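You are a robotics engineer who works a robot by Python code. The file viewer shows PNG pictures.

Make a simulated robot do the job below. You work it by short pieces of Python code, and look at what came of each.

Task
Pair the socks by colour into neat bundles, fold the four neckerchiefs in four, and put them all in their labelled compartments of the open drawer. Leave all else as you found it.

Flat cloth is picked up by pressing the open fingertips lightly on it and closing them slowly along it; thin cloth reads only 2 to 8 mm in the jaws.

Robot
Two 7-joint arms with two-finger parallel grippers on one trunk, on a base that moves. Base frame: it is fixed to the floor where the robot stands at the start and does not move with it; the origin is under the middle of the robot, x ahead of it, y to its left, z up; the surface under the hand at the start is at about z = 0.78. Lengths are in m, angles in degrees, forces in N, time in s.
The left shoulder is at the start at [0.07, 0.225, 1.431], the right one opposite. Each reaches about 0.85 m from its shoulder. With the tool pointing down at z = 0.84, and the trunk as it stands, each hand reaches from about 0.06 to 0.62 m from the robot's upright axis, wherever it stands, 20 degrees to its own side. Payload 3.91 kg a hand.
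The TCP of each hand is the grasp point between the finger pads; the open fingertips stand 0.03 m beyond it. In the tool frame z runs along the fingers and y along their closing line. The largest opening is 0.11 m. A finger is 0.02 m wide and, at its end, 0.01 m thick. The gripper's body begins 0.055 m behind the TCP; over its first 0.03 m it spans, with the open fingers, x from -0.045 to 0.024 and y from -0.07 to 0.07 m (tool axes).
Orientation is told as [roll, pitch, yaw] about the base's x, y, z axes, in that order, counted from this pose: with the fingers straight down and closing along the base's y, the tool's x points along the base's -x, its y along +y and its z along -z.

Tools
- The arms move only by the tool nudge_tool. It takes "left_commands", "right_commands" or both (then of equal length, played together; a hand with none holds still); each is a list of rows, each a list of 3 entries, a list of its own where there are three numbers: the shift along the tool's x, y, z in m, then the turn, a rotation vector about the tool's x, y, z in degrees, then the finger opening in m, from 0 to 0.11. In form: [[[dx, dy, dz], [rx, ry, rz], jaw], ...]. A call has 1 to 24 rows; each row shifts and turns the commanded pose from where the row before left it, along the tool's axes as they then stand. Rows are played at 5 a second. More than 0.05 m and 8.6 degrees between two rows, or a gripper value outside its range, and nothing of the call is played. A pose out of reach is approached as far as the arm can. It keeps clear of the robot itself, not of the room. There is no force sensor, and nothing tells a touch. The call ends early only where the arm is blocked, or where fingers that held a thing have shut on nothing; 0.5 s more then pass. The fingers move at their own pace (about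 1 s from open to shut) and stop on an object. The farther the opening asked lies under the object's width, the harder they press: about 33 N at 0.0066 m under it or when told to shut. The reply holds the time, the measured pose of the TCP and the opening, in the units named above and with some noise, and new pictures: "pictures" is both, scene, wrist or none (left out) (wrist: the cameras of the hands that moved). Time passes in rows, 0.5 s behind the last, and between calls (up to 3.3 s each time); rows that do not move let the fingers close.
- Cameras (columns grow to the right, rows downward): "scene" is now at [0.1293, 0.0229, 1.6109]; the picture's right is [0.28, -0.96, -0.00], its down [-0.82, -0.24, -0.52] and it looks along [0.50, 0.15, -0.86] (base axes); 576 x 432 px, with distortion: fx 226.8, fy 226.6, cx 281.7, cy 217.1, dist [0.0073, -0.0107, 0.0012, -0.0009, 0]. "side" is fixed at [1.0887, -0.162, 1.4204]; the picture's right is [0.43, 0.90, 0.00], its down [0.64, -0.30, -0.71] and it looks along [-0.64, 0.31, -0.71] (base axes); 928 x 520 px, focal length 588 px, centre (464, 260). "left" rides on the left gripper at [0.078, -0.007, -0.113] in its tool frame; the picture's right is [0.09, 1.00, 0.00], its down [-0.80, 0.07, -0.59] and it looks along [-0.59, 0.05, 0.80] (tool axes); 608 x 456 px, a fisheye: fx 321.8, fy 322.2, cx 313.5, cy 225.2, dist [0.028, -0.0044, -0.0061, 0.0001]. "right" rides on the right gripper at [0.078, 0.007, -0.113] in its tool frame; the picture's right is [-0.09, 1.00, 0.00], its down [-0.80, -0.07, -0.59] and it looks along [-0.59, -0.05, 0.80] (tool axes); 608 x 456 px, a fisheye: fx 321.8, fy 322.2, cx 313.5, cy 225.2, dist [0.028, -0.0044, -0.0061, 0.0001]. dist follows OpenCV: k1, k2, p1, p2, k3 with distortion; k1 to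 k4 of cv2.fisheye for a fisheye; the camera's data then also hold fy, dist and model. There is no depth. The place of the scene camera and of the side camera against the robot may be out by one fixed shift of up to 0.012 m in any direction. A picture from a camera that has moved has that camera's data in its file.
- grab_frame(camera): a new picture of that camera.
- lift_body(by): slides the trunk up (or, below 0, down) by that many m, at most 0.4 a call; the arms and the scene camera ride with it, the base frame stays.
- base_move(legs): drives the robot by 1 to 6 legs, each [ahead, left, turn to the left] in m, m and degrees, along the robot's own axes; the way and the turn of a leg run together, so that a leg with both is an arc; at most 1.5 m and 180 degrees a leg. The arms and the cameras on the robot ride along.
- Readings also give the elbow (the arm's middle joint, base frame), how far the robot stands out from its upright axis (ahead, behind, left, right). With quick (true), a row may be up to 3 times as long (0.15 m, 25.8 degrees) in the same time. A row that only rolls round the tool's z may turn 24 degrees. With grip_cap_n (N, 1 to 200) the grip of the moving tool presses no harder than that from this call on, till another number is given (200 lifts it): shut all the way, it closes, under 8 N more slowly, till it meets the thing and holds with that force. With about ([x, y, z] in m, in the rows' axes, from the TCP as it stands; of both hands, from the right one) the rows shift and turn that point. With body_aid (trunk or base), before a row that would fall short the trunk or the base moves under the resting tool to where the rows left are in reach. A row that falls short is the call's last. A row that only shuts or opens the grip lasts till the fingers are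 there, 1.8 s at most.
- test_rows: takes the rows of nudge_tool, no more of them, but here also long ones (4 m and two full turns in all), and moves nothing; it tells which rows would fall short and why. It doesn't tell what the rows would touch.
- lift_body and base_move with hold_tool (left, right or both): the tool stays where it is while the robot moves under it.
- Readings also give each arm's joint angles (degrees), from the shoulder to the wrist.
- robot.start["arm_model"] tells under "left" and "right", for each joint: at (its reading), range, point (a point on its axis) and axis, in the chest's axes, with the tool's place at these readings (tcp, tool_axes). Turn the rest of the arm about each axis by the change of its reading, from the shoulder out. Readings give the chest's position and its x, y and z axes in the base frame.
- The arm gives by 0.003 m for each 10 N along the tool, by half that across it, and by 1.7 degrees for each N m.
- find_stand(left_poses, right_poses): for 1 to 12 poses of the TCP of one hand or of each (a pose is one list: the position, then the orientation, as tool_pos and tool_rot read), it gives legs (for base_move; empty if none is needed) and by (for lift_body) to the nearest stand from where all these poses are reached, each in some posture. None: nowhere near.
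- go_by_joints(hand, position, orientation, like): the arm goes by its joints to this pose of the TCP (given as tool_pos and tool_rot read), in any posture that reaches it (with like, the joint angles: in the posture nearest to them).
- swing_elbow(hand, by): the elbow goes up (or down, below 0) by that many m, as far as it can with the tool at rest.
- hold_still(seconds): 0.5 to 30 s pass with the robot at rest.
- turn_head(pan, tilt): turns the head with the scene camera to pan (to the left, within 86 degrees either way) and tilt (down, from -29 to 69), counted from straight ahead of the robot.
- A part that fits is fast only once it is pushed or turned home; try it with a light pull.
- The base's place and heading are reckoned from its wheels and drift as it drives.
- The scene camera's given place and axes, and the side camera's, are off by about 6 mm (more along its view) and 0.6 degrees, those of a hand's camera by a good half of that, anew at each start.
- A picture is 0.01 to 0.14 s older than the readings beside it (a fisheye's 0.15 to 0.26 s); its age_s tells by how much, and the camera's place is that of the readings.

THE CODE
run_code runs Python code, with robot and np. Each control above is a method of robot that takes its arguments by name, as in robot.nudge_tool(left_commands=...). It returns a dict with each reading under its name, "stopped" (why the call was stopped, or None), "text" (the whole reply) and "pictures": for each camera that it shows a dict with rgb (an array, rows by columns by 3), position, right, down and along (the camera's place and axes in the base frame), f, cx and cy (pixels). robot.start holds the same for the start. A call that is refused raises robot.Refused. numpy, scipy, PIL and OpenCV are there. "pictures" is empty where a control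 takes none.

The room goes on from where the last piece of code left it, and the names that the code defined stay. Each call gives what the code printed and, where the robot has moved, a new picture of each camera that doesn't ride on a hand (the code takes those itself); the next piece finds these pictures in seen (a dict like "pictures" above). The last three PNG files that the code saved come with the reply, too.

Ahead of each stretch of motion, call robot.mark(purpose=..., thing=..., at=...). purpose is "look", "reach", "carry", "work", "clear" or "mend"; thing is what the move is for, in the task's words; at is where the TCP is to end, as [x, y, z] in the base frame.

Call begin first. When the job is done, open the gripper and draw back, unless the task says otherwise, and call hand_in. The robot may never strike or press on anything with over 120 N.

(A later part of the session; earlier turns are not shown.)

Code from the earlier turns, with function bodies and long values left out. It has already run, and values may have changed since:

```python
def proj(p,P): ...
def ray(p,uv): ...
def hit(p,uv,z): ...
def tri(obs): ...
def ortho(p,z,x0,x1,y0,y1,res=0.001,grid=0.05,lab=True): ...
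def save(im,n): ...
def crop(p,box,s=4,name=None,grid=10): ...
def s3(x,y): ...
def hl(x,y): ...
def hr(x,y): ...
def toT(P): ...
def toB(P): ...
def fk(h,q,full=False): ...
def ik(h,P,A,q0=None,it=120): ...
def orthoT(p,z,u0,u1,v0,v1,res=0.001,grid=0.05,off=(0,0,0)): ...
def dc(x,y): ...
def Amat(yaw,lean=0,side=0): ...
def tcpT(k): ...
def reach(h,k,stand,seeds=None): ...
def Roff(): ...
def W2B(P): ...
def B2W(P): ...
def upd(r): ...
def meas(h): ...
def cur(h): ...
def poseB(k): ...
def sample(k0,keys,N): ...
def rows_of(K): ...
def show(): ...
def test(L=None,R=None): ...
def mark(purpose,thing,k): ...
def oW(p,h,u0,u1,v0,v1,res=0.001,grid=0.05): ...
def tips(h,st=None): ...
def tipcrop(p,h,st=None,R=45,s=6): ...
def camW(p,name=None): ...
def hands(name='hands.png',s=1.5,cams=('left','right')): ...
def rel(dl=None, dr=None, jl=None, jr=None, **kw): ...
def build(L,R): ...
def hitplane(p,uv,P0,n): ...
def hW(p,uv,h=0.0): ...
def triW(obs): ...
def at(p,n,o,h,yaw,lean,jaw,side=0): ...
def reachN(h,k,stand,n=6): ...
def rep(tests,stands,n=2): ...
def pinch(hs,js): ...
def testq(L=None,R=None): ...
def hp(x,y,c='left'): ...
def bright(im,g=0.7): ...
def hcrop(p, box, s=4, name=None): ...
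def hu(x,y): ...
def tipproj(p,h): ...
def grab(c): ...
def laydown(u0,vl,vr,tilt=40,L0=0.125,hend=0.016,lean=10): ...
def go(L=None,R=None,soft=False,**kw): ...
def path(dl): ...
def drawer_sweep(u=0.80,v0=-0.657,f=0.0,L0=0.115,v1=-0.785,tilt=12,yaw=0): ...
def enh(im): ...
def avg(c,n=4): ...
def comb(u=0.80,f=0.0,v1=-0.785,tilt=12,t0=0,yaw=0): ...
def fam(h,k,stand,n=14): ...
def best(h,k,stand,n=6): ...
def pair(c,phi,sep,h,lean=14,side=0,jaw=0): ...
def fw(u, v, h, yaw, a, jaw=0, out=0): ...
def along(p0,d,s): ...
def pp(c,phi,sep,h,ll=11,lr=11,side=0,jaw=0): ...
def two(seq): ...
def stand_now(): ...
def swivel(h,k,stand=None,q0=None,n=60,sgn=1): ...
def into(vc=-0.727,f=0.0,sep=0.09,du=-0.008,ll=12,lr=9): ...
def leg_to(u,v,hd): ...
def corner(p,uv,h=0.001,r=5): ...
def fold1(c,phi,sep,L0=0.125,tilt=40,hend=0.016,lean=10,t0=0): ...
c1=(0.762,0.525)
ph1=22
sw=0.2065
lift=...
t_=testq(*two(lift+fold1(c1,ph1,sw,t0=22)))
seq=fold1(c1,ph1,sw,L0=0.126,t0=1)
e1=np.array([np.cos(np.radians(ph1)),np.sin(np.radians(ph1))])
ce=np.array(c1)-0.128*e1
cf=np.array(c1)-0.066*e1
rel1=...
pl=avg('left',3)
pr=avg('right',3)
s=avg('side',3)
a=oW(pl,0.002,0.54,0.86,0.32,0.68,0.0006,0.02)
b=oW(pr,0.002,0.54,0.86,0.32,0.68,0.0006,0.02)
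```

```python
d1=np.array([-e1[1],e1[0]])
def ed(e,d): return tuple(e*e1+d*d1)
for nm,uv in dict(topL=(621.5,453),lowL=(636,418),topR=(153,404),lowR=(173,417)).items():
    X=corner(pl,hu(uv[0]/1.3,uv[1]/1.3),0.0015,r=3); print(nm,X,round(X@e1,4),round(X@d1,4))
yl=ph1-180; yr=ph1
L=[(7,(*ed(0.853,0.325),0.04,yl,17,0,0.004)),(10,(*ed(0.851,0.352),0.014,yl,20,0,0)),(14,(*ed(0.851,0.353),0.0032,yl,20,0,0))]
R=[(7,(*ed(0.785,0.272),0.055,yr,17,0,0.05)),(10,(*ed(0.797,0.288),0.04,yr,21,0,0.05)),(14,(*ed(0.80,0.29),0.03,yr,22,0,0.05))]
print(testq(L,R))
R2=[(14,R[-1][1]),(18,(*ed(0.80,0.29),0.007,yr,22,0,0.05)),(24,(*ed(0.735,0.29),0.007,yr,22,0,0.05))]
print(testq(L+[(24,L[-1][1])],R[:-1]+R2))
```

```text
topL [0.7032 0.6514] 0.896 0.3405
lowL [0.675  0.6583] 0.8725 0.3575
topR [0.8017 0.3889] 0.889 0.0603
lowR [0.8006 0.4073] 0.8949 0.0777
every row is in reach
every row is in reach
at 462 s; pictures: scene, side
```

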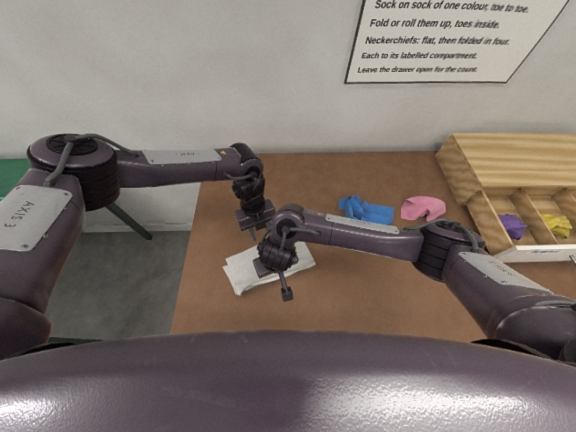

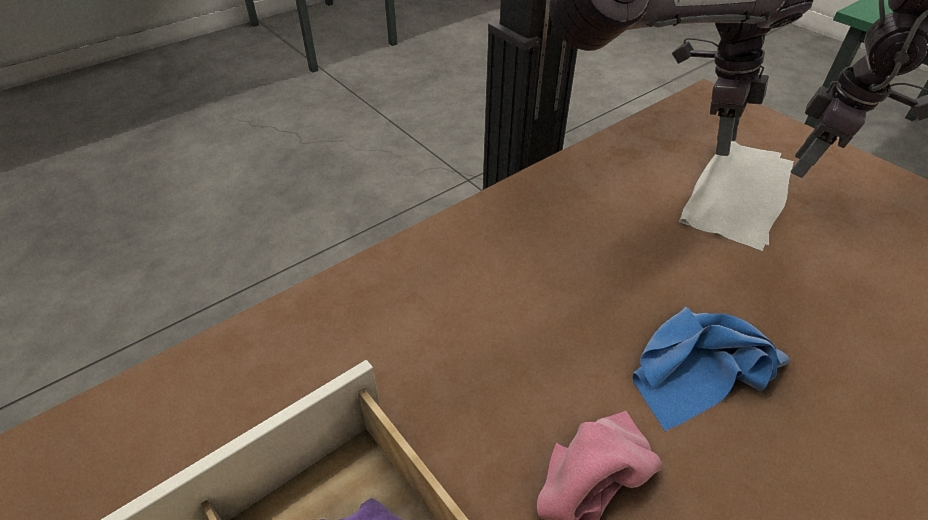

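```python
mark('mend','white neckerchief',R2[-1][1])
go(L,R); show()
P=hands('b.png',1.5)
```

```text
left off [0.7 1.6 1.3] [ 0.1 -0.2 -0.2] w 0.0
   right off [-0.6 -0.1  0.5] [ 0.3 -0.1  0.2] w 0.0498
left uvh [0.6575 0.6477 0.0045] ypr [-157.9   19.8   -0.2] w 0.0 q [68.2, 34.5, -117.6, 79.8, -55.1, 7.1, -21.8]
right uvh [0.6325 0.5685 0.0305] ypr [22.3 21.9  0.2] w 0.0498 q [45.0, 6.6, -100.2, 86.8, -44.5, -59.1, 123.3]
t 464.9 base [0.294 0.462] -0.6 chest z 1.3624 stopped None
at 465 s; pictures: scene, side, b.png
```

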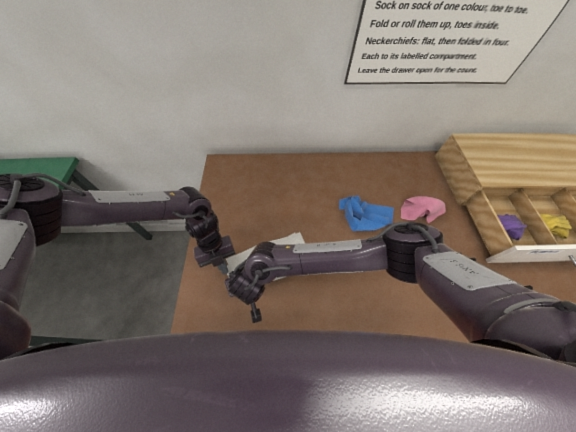

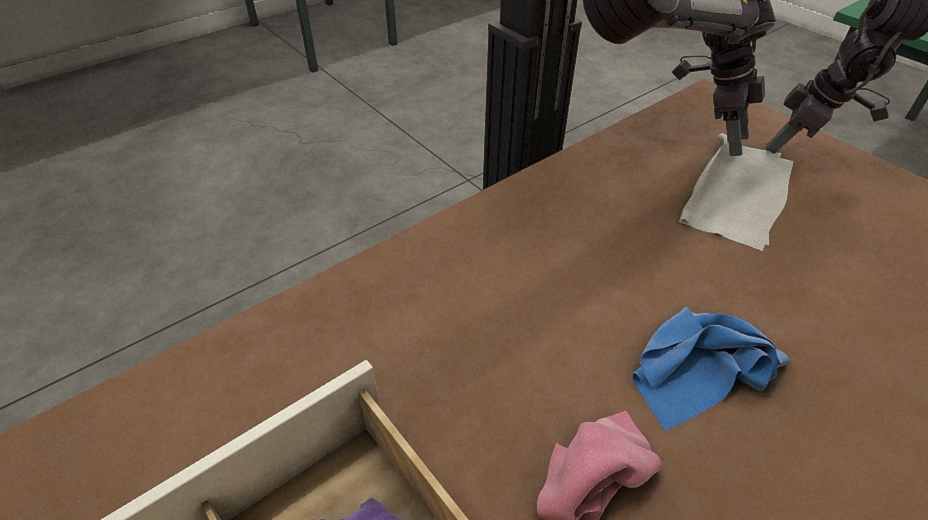

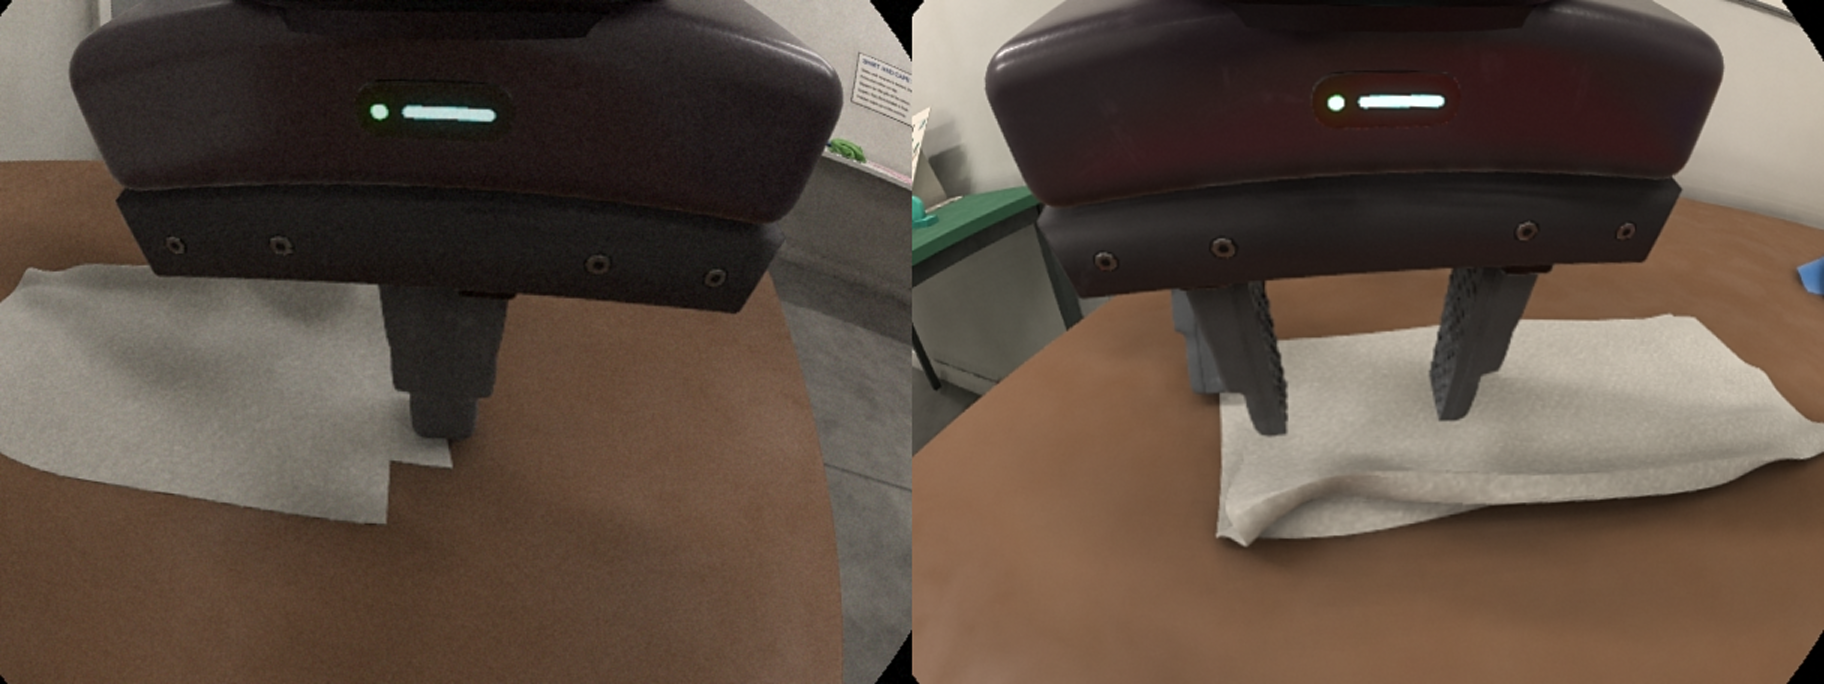

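```python
R=[(4,(*ed(0.80,0.29),0.010,yr,22,0,0.05)),(7,(*ed(0.787,0.29),0.007,yr,22,0,0.05)),(15,(*ed(0.735,0.29),0.007,yr,22,0,0.05)),(19,(*ed(0.725,0.275),0.04,yr,20,0,0.045))]
print(testq(None,R)); go(None,R); show()
P=hands('b.png',1.5)
```

```text
every row is in reach
   right off [ 0.2  0.3 -0.7] [-0.   0.3  0. ] w 0.0438
left uvh [0.6575 0.6477 0.0045] ypr [-157.9   19.8   -0.2] w 0.0 q [68.3, 34.5, -117.6, 79.8, -55.2, 7.2, -21.8]
right uvh [0.5694 0.5268 0.0393] ypr [22.  20.3  0. ] w 0.0438 q [40.6, 14.2, -101.0, 99.9, -47.6, -67.0, 127.8]
t 469.2 base [0.294 0.462] -0.6 chest z 1.3614 stopped None
at 469 s; pictures: scene, side, b.png
```

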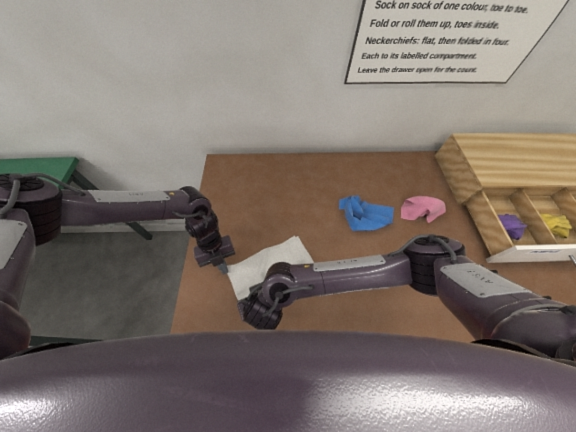

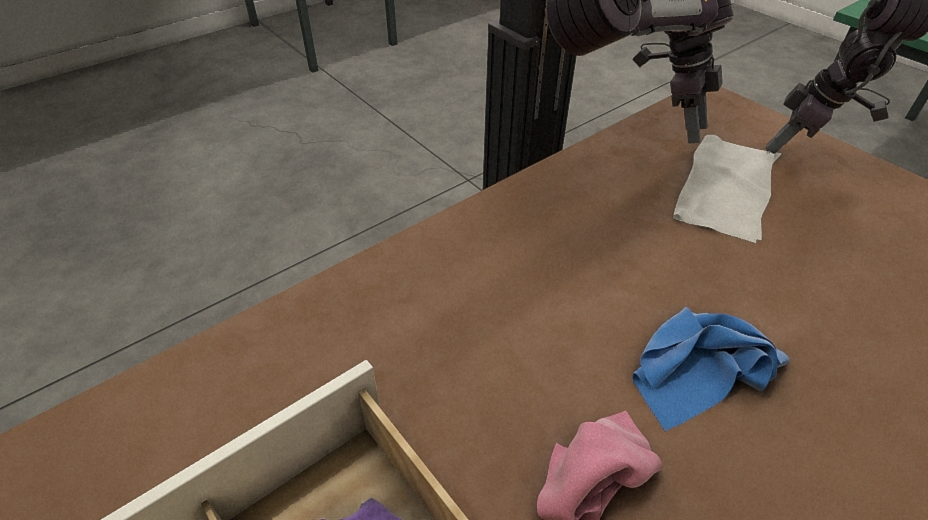

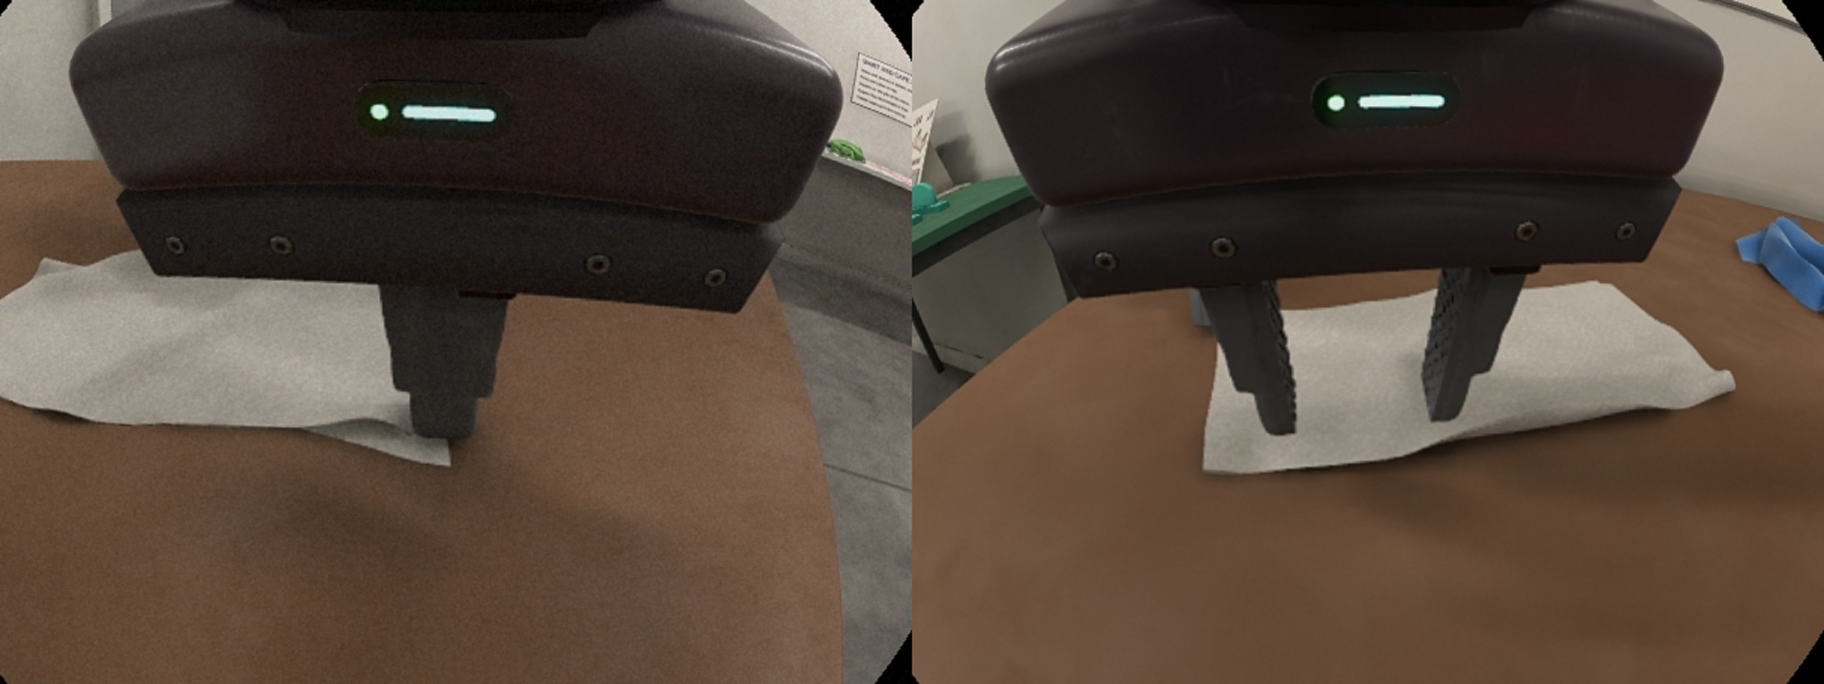

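```python
cf=ed(0.805,0.208)
l,r_=pp(cf,ph1-94,0.11,0.065,11,10,jaw=0.04)
mark('reach','white neckerchief',pp(cf,ph1-94,0.09,0.002)[1])
L=[(3,(*ed(0.853,0.355),0.025,yl,19,0,0.0)),(6,(*ed(0.858,0.315),0.05,yl-1,16,0,0.02)),(11,l)]
R=[(5,(*ed(0.735,0.245),0.06,yr-2,15,0,0.04)),(11,r_)]
print(testq(L,R)); go(L,R); show()
pl=avg('left',3); pr=avg('right',3); s=avg('side',3)
a=oW(pl,0.002,0.52,0.84,0.32,0.68,0.0006,0.02); b=oW(pr,0.002,0.52,0.84,0.32,0.68,0.0006,0.02); save(bright(np.hstack([a,b])),'a.png')
P=hands('b.png',1.3)
```

```text
every row is in reach
   left off [-0.  -0.2 -1.8] [-0.2 -0.1  0.1] w 0.04
   right off [ 0.2 -0.4  0.6] [-0.2 -0.2 -0.2] w 0.0407
left uvh [0.7208 0.5112 0.0632] ypr [-1.622e+02  1.090e+01  1.000e-01] w 0.04 q [74.6, 15.6, -112.6, 76.5, -62.4, 2.1, -10.0]
right uvh [0.6163 0.477  0.0656] ypr [17.8  9.8 -0.2] w 0.0407 q [35.3, 17.1, -77.5, 97.7, -78.9, -60.0, 137.3]
t 472.4 base [0.294 0.462] -0.6 chest z 1.3619 stopped None
at 472 s; pictures: scene, side, a.png, b.png
```

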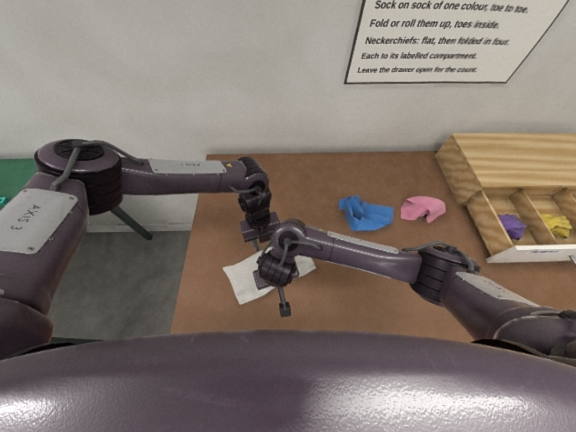

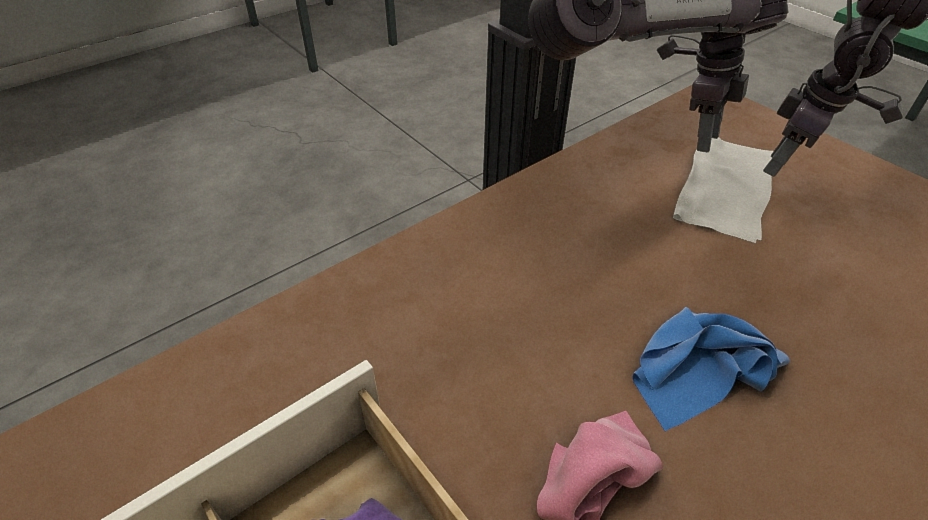

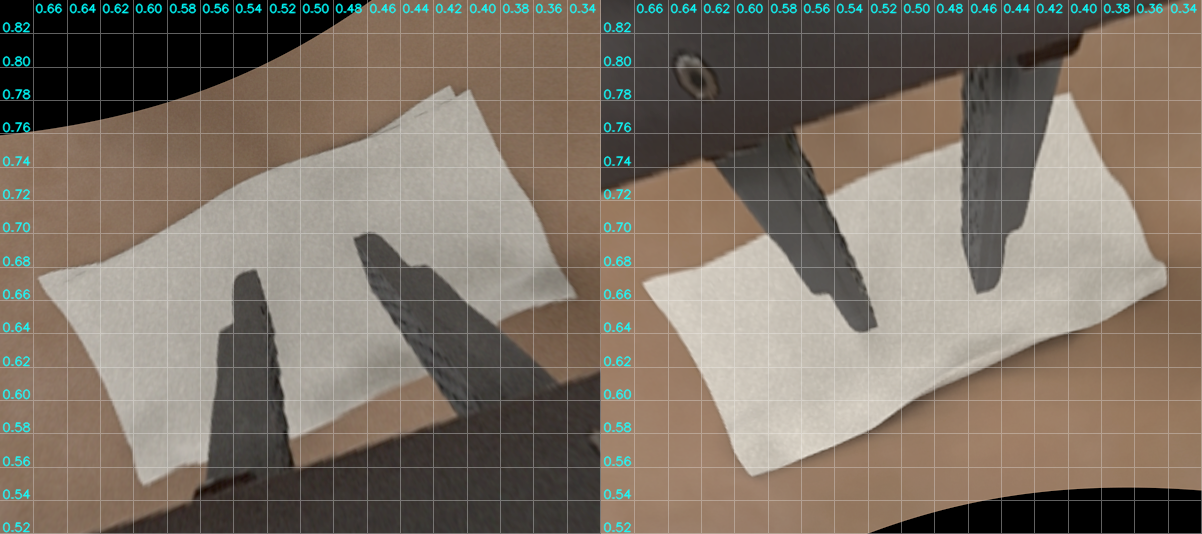

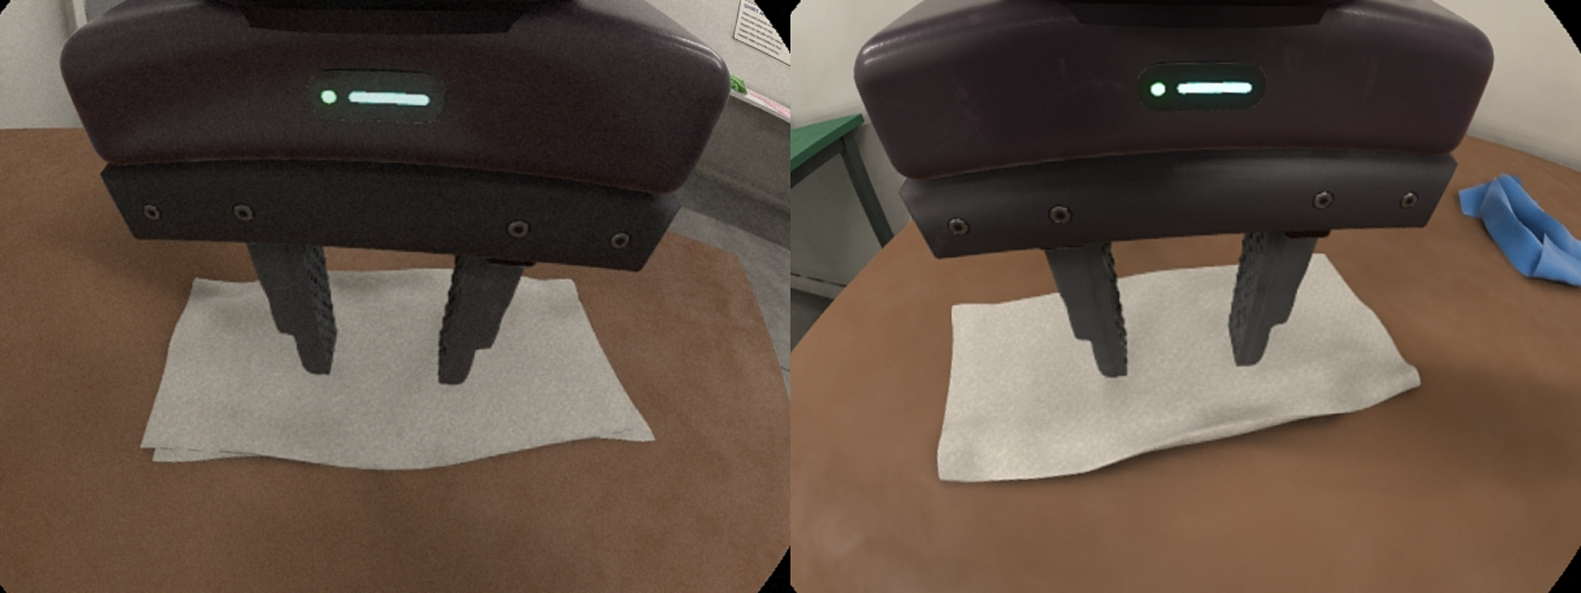

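```python
c0=(0.6685,0.497); phi=-64.5; sep=0.09
seq=[(5,pp(c0,phi,sep+0.004,0.022,11,10,jaw=0.04)),(10,pp(c0,phi,sep,0.001,11,10,jaw=0.04))]
lift=[(3,pp(c0,phi,sep-0.001,0.015,11,10)),(10,pp((0.675,0.485),phi+8,sep,0.10,11,10,side=3)),(16,pp((0.685,0.45),phi+34,sep,0.16,11,10,side=10)),(24,pp((0.70,0.40),-2,sep,0.18,11,10,side=15))]
print(testq(*two(seq))); print(testq(*two(seq+[(10+t,k) for t,k in lift])))
go(*two(seq))
pinch('lr',[0.03,0.02,0.012,0]); show()
P=hands('b.png',1.2)
```

```text
every row is in reach
every row is in reach
   left off [-0.2 -0.7  2.5] [0.3 0.3 0. ] w 0.04
   right off [-0.5  0.6  1.9] [ 0.1 -0.1  0.1] w 0.0396
pinch 0.002 0.009 6.6
left uvh [0.709  0.515  0.0036] ypr [-154.3   11.     0.2] w 0.002 q [66.8, 14.6, -113.4, 69.6, -56.2, -0.7, -7.7]
right uvh [0.6281 0.4778 0.0031] ypr [25.6 10.   0.1] w 0.009 q [37.0, 19.0, -86.5, 89.0, -54.5, -53.4, 111.5]
t 481.7 base [0.294 0.462] -0.6 chest z 1.362 stopped None
at 482 s; pictures: scene, side, b.png
```

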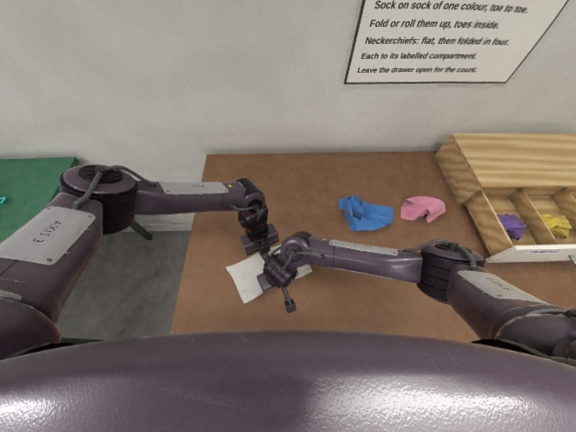

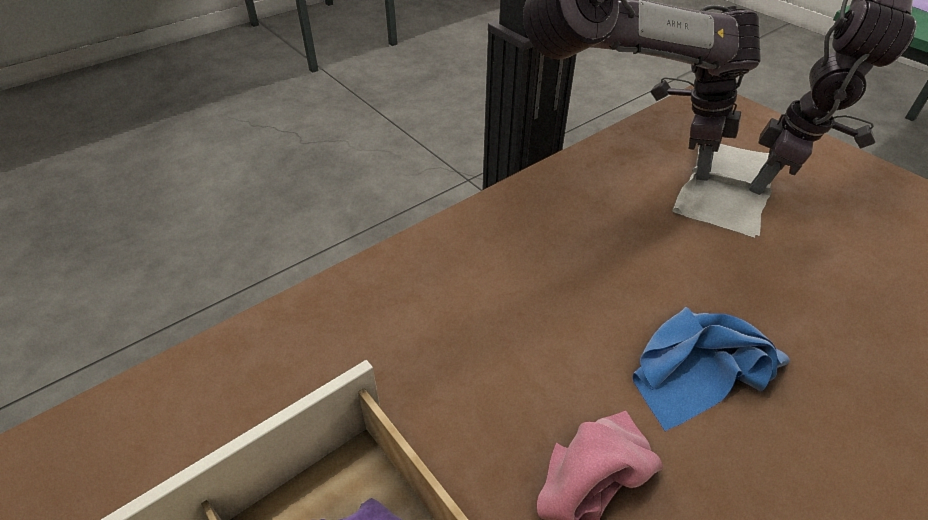

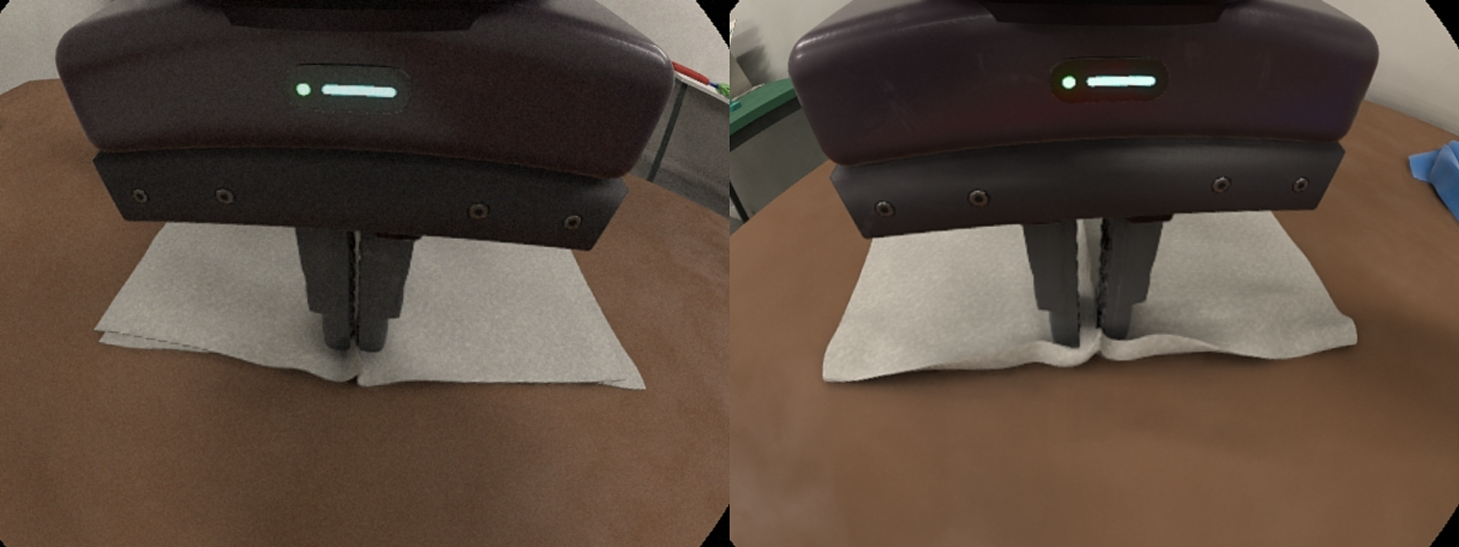

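```python
mark('work','white neckerchief',lift[-1][1][1])
print(testq(*two(lift))); go(*two(lift)); show()
P=hands('a.png',1.3)
s=avg('side',3); save(bright(crop(s,(600,40,860,300),3.4,grid=10),0.8),'b.png')
```

```text
every row is in reach
   left off [ 0.3 -0.3 -0.2] [-0.1 -0.2 -0.2] w 0.002
   right off [-1.   0.6  0.1] [-0.2 -0.   0.2] w 0.0085
left uvh [0.7018 0.4446 0.1798] ypr [-92.1  10.8  14.8] w 0.002 q [72.4, 24.2, -95.4, 110.4, -69.4, -32.7, 79.0]
right uvh [0.6974 0.3556 0.1801] ypr [ 87.8  10.  -14.8] w 0.0085 q [80.4, 46.2, -105.6, 122.8, -59.6, -29.6, 72.3]
t 487.5 base [0.294 0.462] -0.6 chest z 1.362 stopped None
at 488 s; pictures: scene, side, a.png, b.png
```

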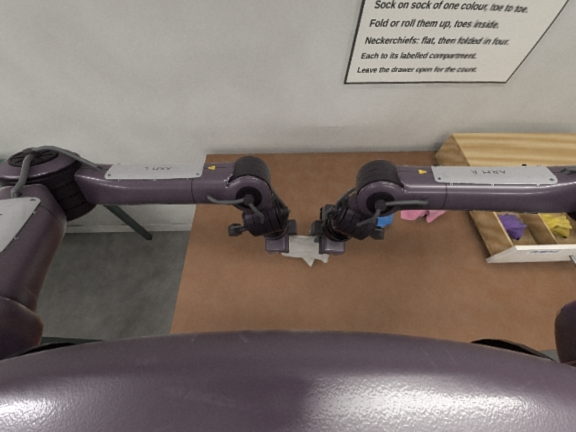

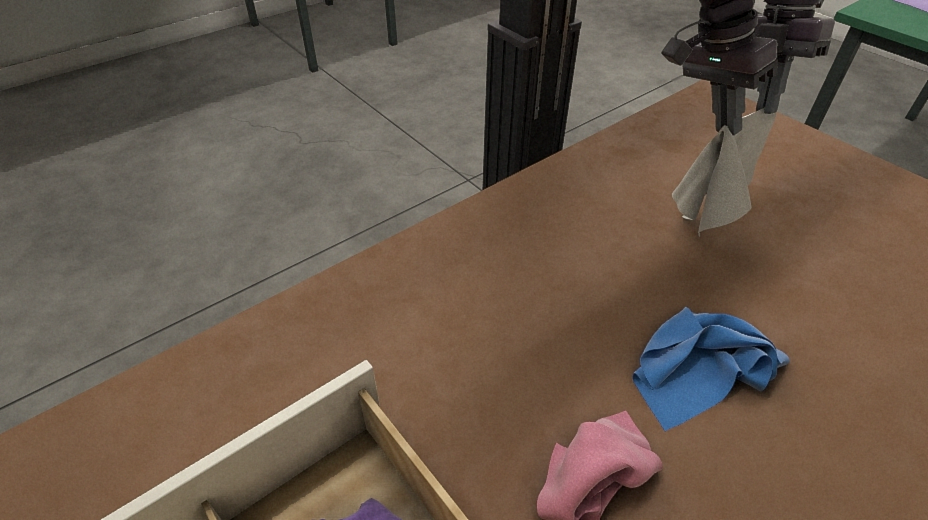

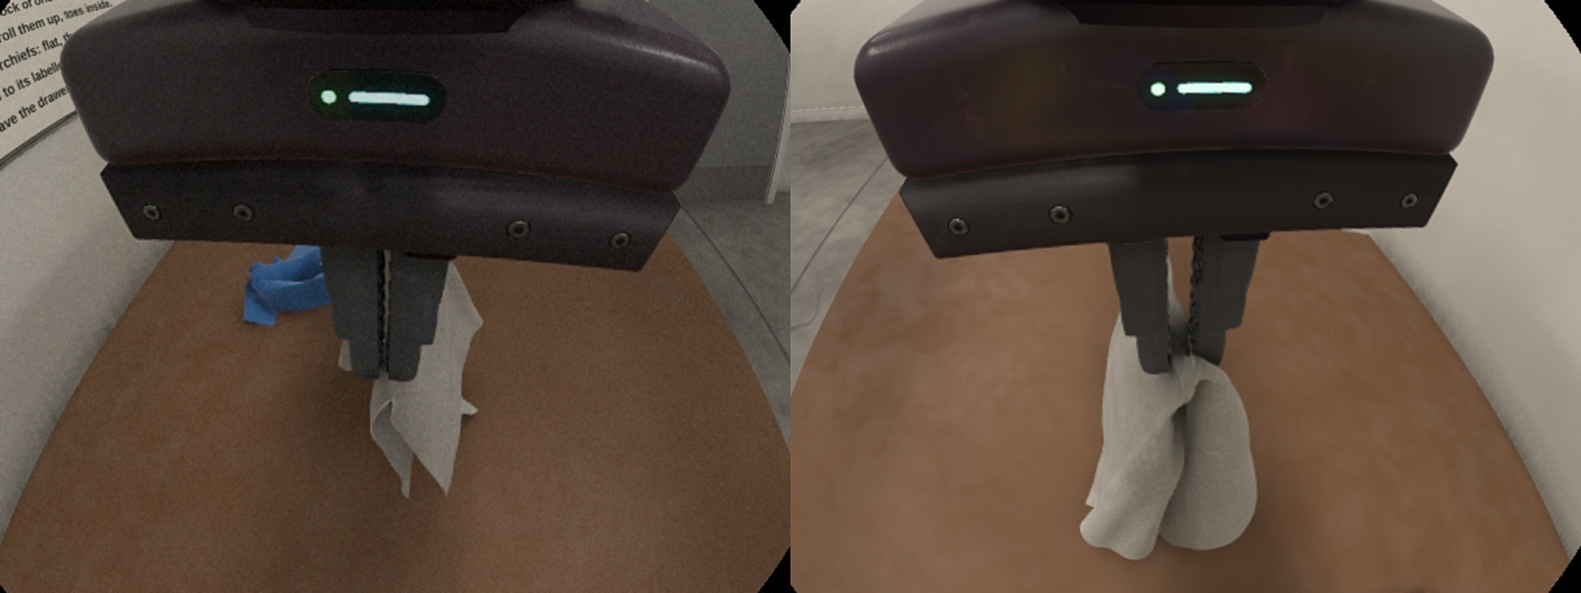

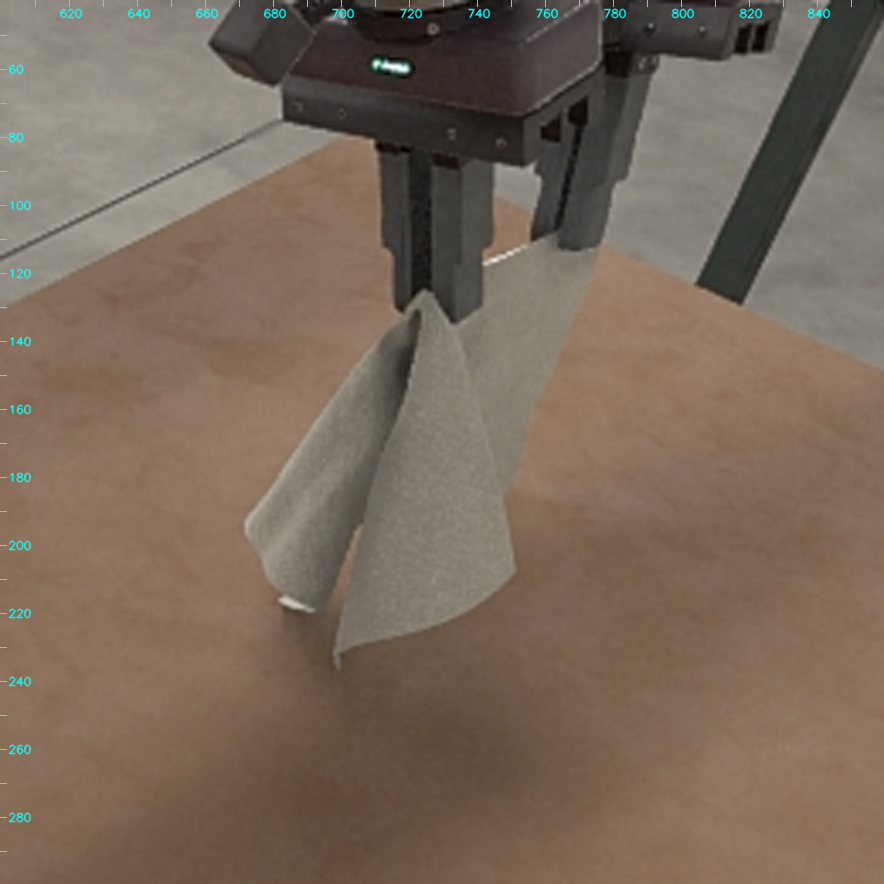

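```python
mark('mend','white neckerchief',(0.72,0.49,0.30,-90,15,35,0))
l0=tuple(cur('left')); r0=tuple(cur('right'))
L=[(4,(*l0[:6],0)),(10,(0.71,0.47,0.24,-91,13,25,0)),(18,(0.72,0.49,0.305,-90,16,36,0))]
R=[(3,(*r0[:6],0.035)),(6,(0.692,0.335,0.205,88,13,-15,0.04)),(11,(0.68,0.27,0.20,88,27,-12,0.045)),(18,(0.67,0.25,0.17,90,45,-5,0.05))]
print(testq(L,R)); go(L,R); show()
P=hands('a.png',1.3)
s=avg('side',3); save(bright(crop(s,(640,0,900,300),3.4,grid=10),0.8),'b.png')
```

```text
every row is in reach
   left off [-0.1  0.4  0.1] [-0.3  0.1 -0.1] w 0.002
   right off [ 0.   0.3 -0.2] [-0.1 -0.2 -0.1] w 0.0496
left uvh [0.7199 0.4904 0.3051] ypr [-90.3  16.1  35.9] w 0.002 q [94.3, 32.8, -101.9, 134.4, -72.1, -42.5, 102.6]
right uvh [0.67   0.2503 0.1698] ypr [89.9 44.8 -5.1] w 0.0496 q [71.0, 80.6, -109.1, 111.2, -30.3, 22.2, 29.4]
t 492.1 base [0.294 0.462] -0.6 chest z 1.3633 stopped None
at 493 s; pictures: scene, side, a.png, b.png
```

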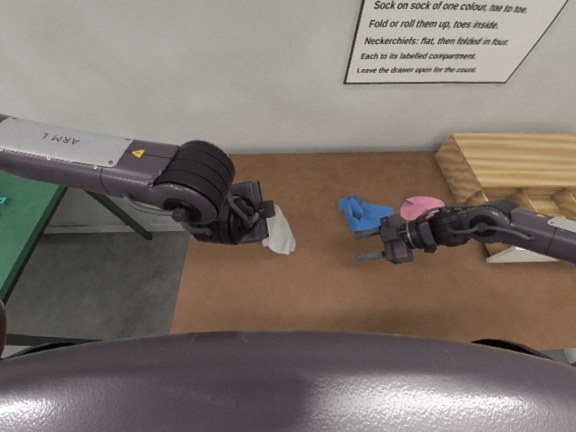

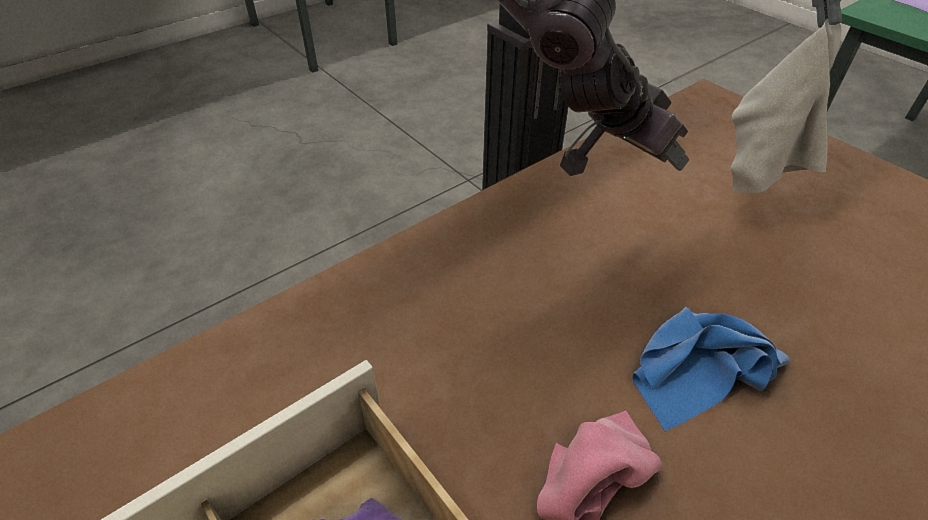

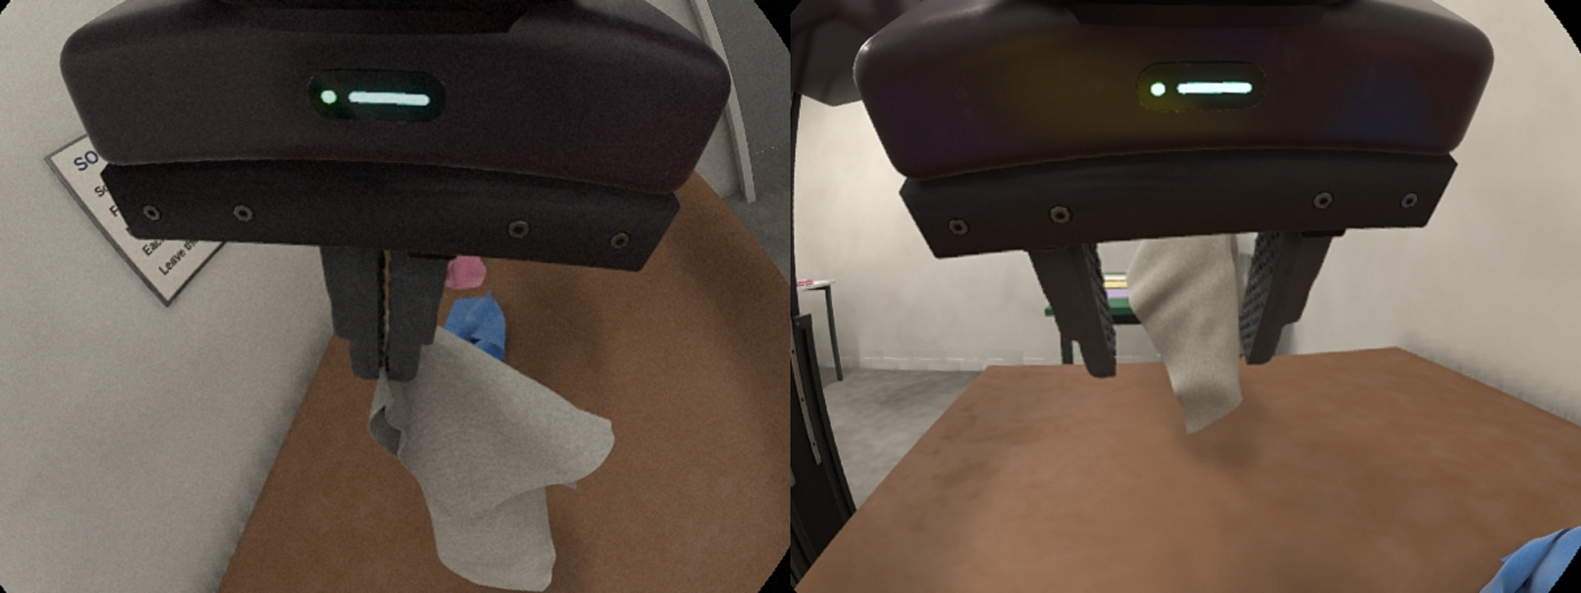

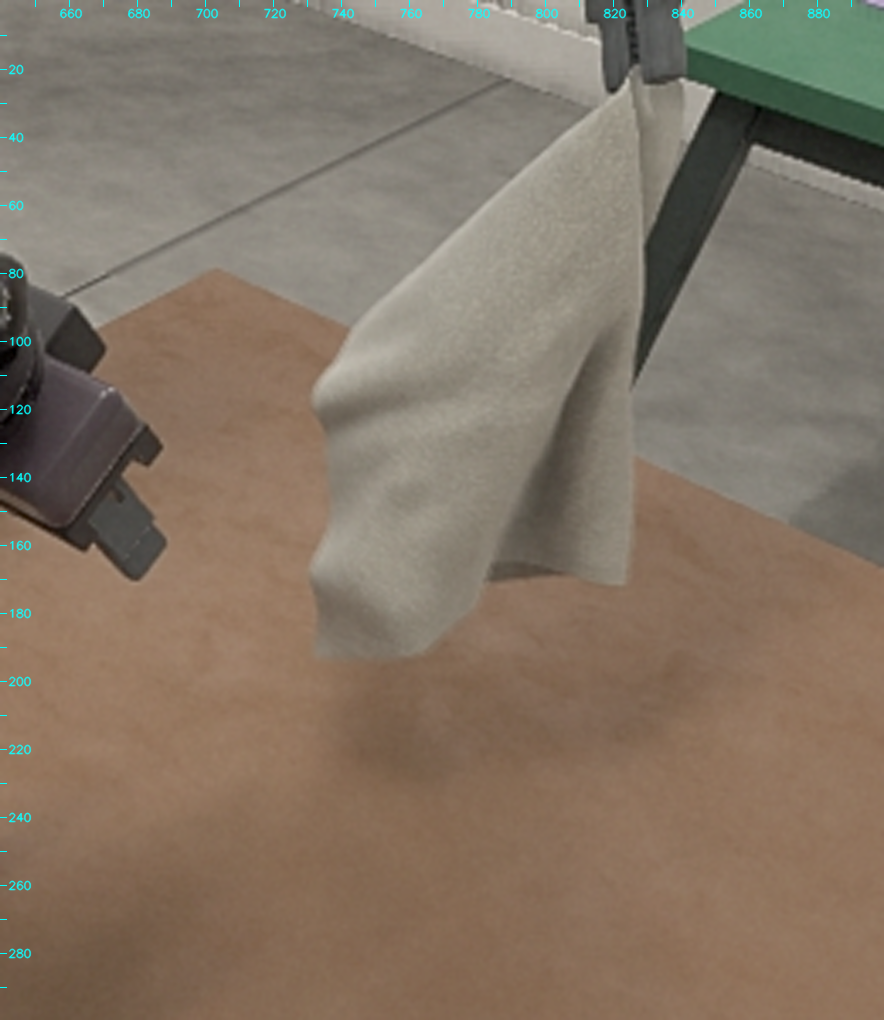

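```python
pl=avg('left',5); pr=avg('right',5); s=avg('side',4); c=avg('scene',6)
a=enh(hcrop(pl,(260,230,490,456),4)); b=enh(hcrop(pr,(220,160,400,386),4)); save(np.hstack([a,b]),'a.png')
save(enh(crop(c,(240,190,320,270),10)),'b.png')
print('low corner',triW([(s,(733,192)),(pr,hu(306,333))]))
print('wing',triW([(s,(732,116)),(pr,hu(260,215))]),triW([(s,(732,116)),(pl,hu(471,335))]))
for q in [(422,453),(442,375),(340,430)]: print(q,triW([(s,(824,171)),(pl,hu(*q))]),triW([(s,(733,192)),(pl,hu(*q))]))
```

```text
low corner (array([0.7062, 0.4186, 0.0404]), [0.0076, 0.0076])
wing (array([0.6631, 0.395 , 0.1752]), [0.012, 0.012]) (array([0.6561, 0.4354, 0.1428]), [0.0021, 0.0021])
(422, 453) (array([0.7552, 0.5246, 0.0594]), [0.0339, 0.0339]) (array([ 0.7125,  0.487 , -0.0054]), [0.0295, 0.0295])
(442, 375) (array([0.7487, 0.4606, 0.0981]), [0.0551, 0.0551]) (array([0.7088, 0.4149, 0.0342]), [0.0, 0.0])
(340, 430) (array([0.7994, 0.4956, 0.0914]), [0.0029, 0.0029]) (array([0.761 , 0.4545, 0.0498]), [0.0671, 0.0671])
at 495 s; pictures: a.png, b.png
```

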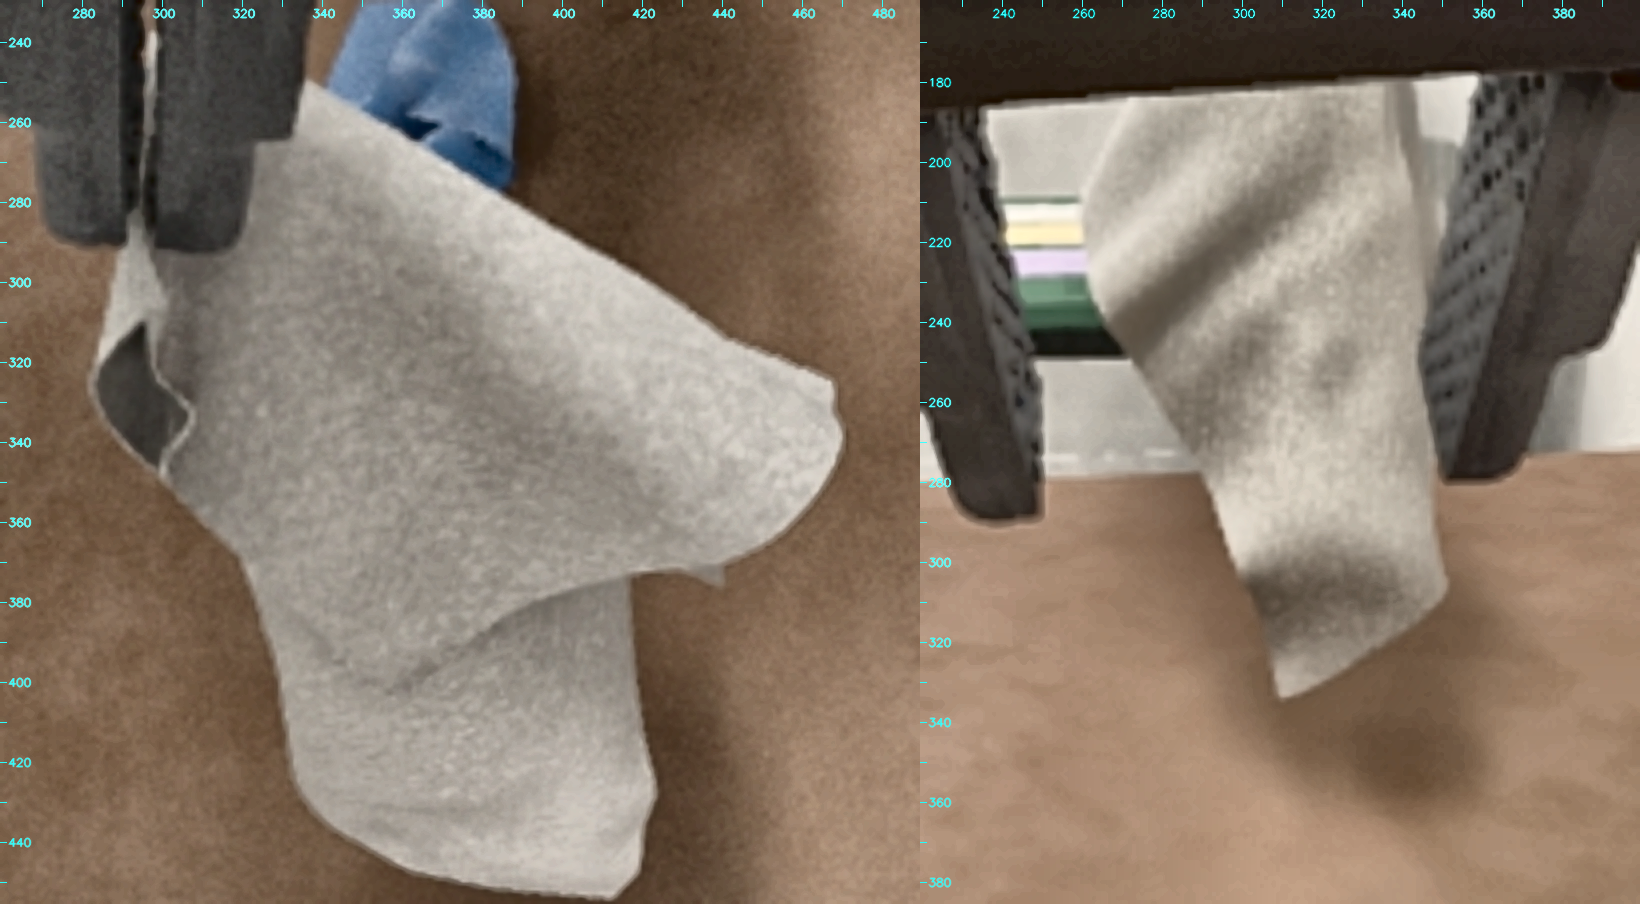

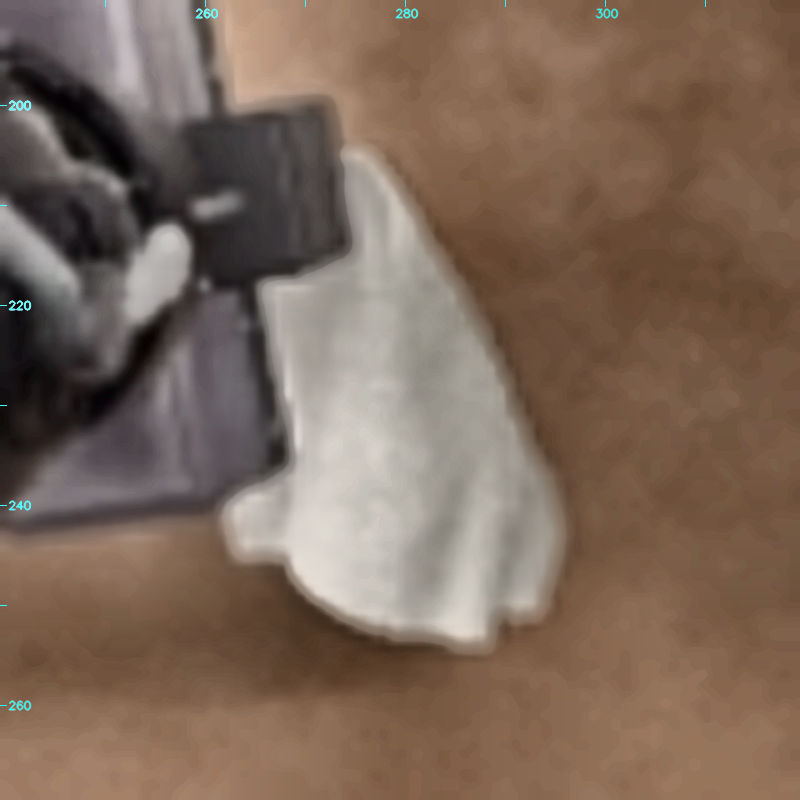

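```python
L=[(3,(0.728,0.49,0.275,-90,15,35,0)),(7,(0.765,0.49,0.235,-90,14,33,0)),(13,(0.84,0.49,0.16,-90,12,31,0)),(20,(0.925,0.49,0.085,-90,10,30,0))]
R=[(20,(0.70,0.33,0.11,90,14,0,0.04))]
print(testq(L,R)); go(L,R); show()
s=avg('side',3); save(bright(crop(s,(660,100,928,330),3.6,grid=10),0.8),'b.png')
pr=avg('right',3); hcrop(pr,(120,160,500,450),2.6,'a.png')
```

```text
every row is in reach
   left off [-0.1  1.2 -0. ] [ 0.1 -0.2  0. ] w 0.002
   right off [ 0.4  0.3 -0. ] [ 0.  -0.   0.1] w 0.0405
left uvh [0.9249 0.4912 0.085 ] ypr [-89.9   9.8  30. ] w 0.002 q [74.7, 15.4, -115.3, 68.6, -31.5, -22.8, 52.3]
right uvh [0.7004 0.3303 0.11  ] ypr [90.  14.   0.1] w 0.0405 q [76.3, 46.3, -109.6, 105.5, -51.7, -8.9, 53.9]
t 500.3 base [0.294 0.462] -0.6 chest z 1.362 stopped None
at 500 s; pictures: scene, side, b.png, a.png
```

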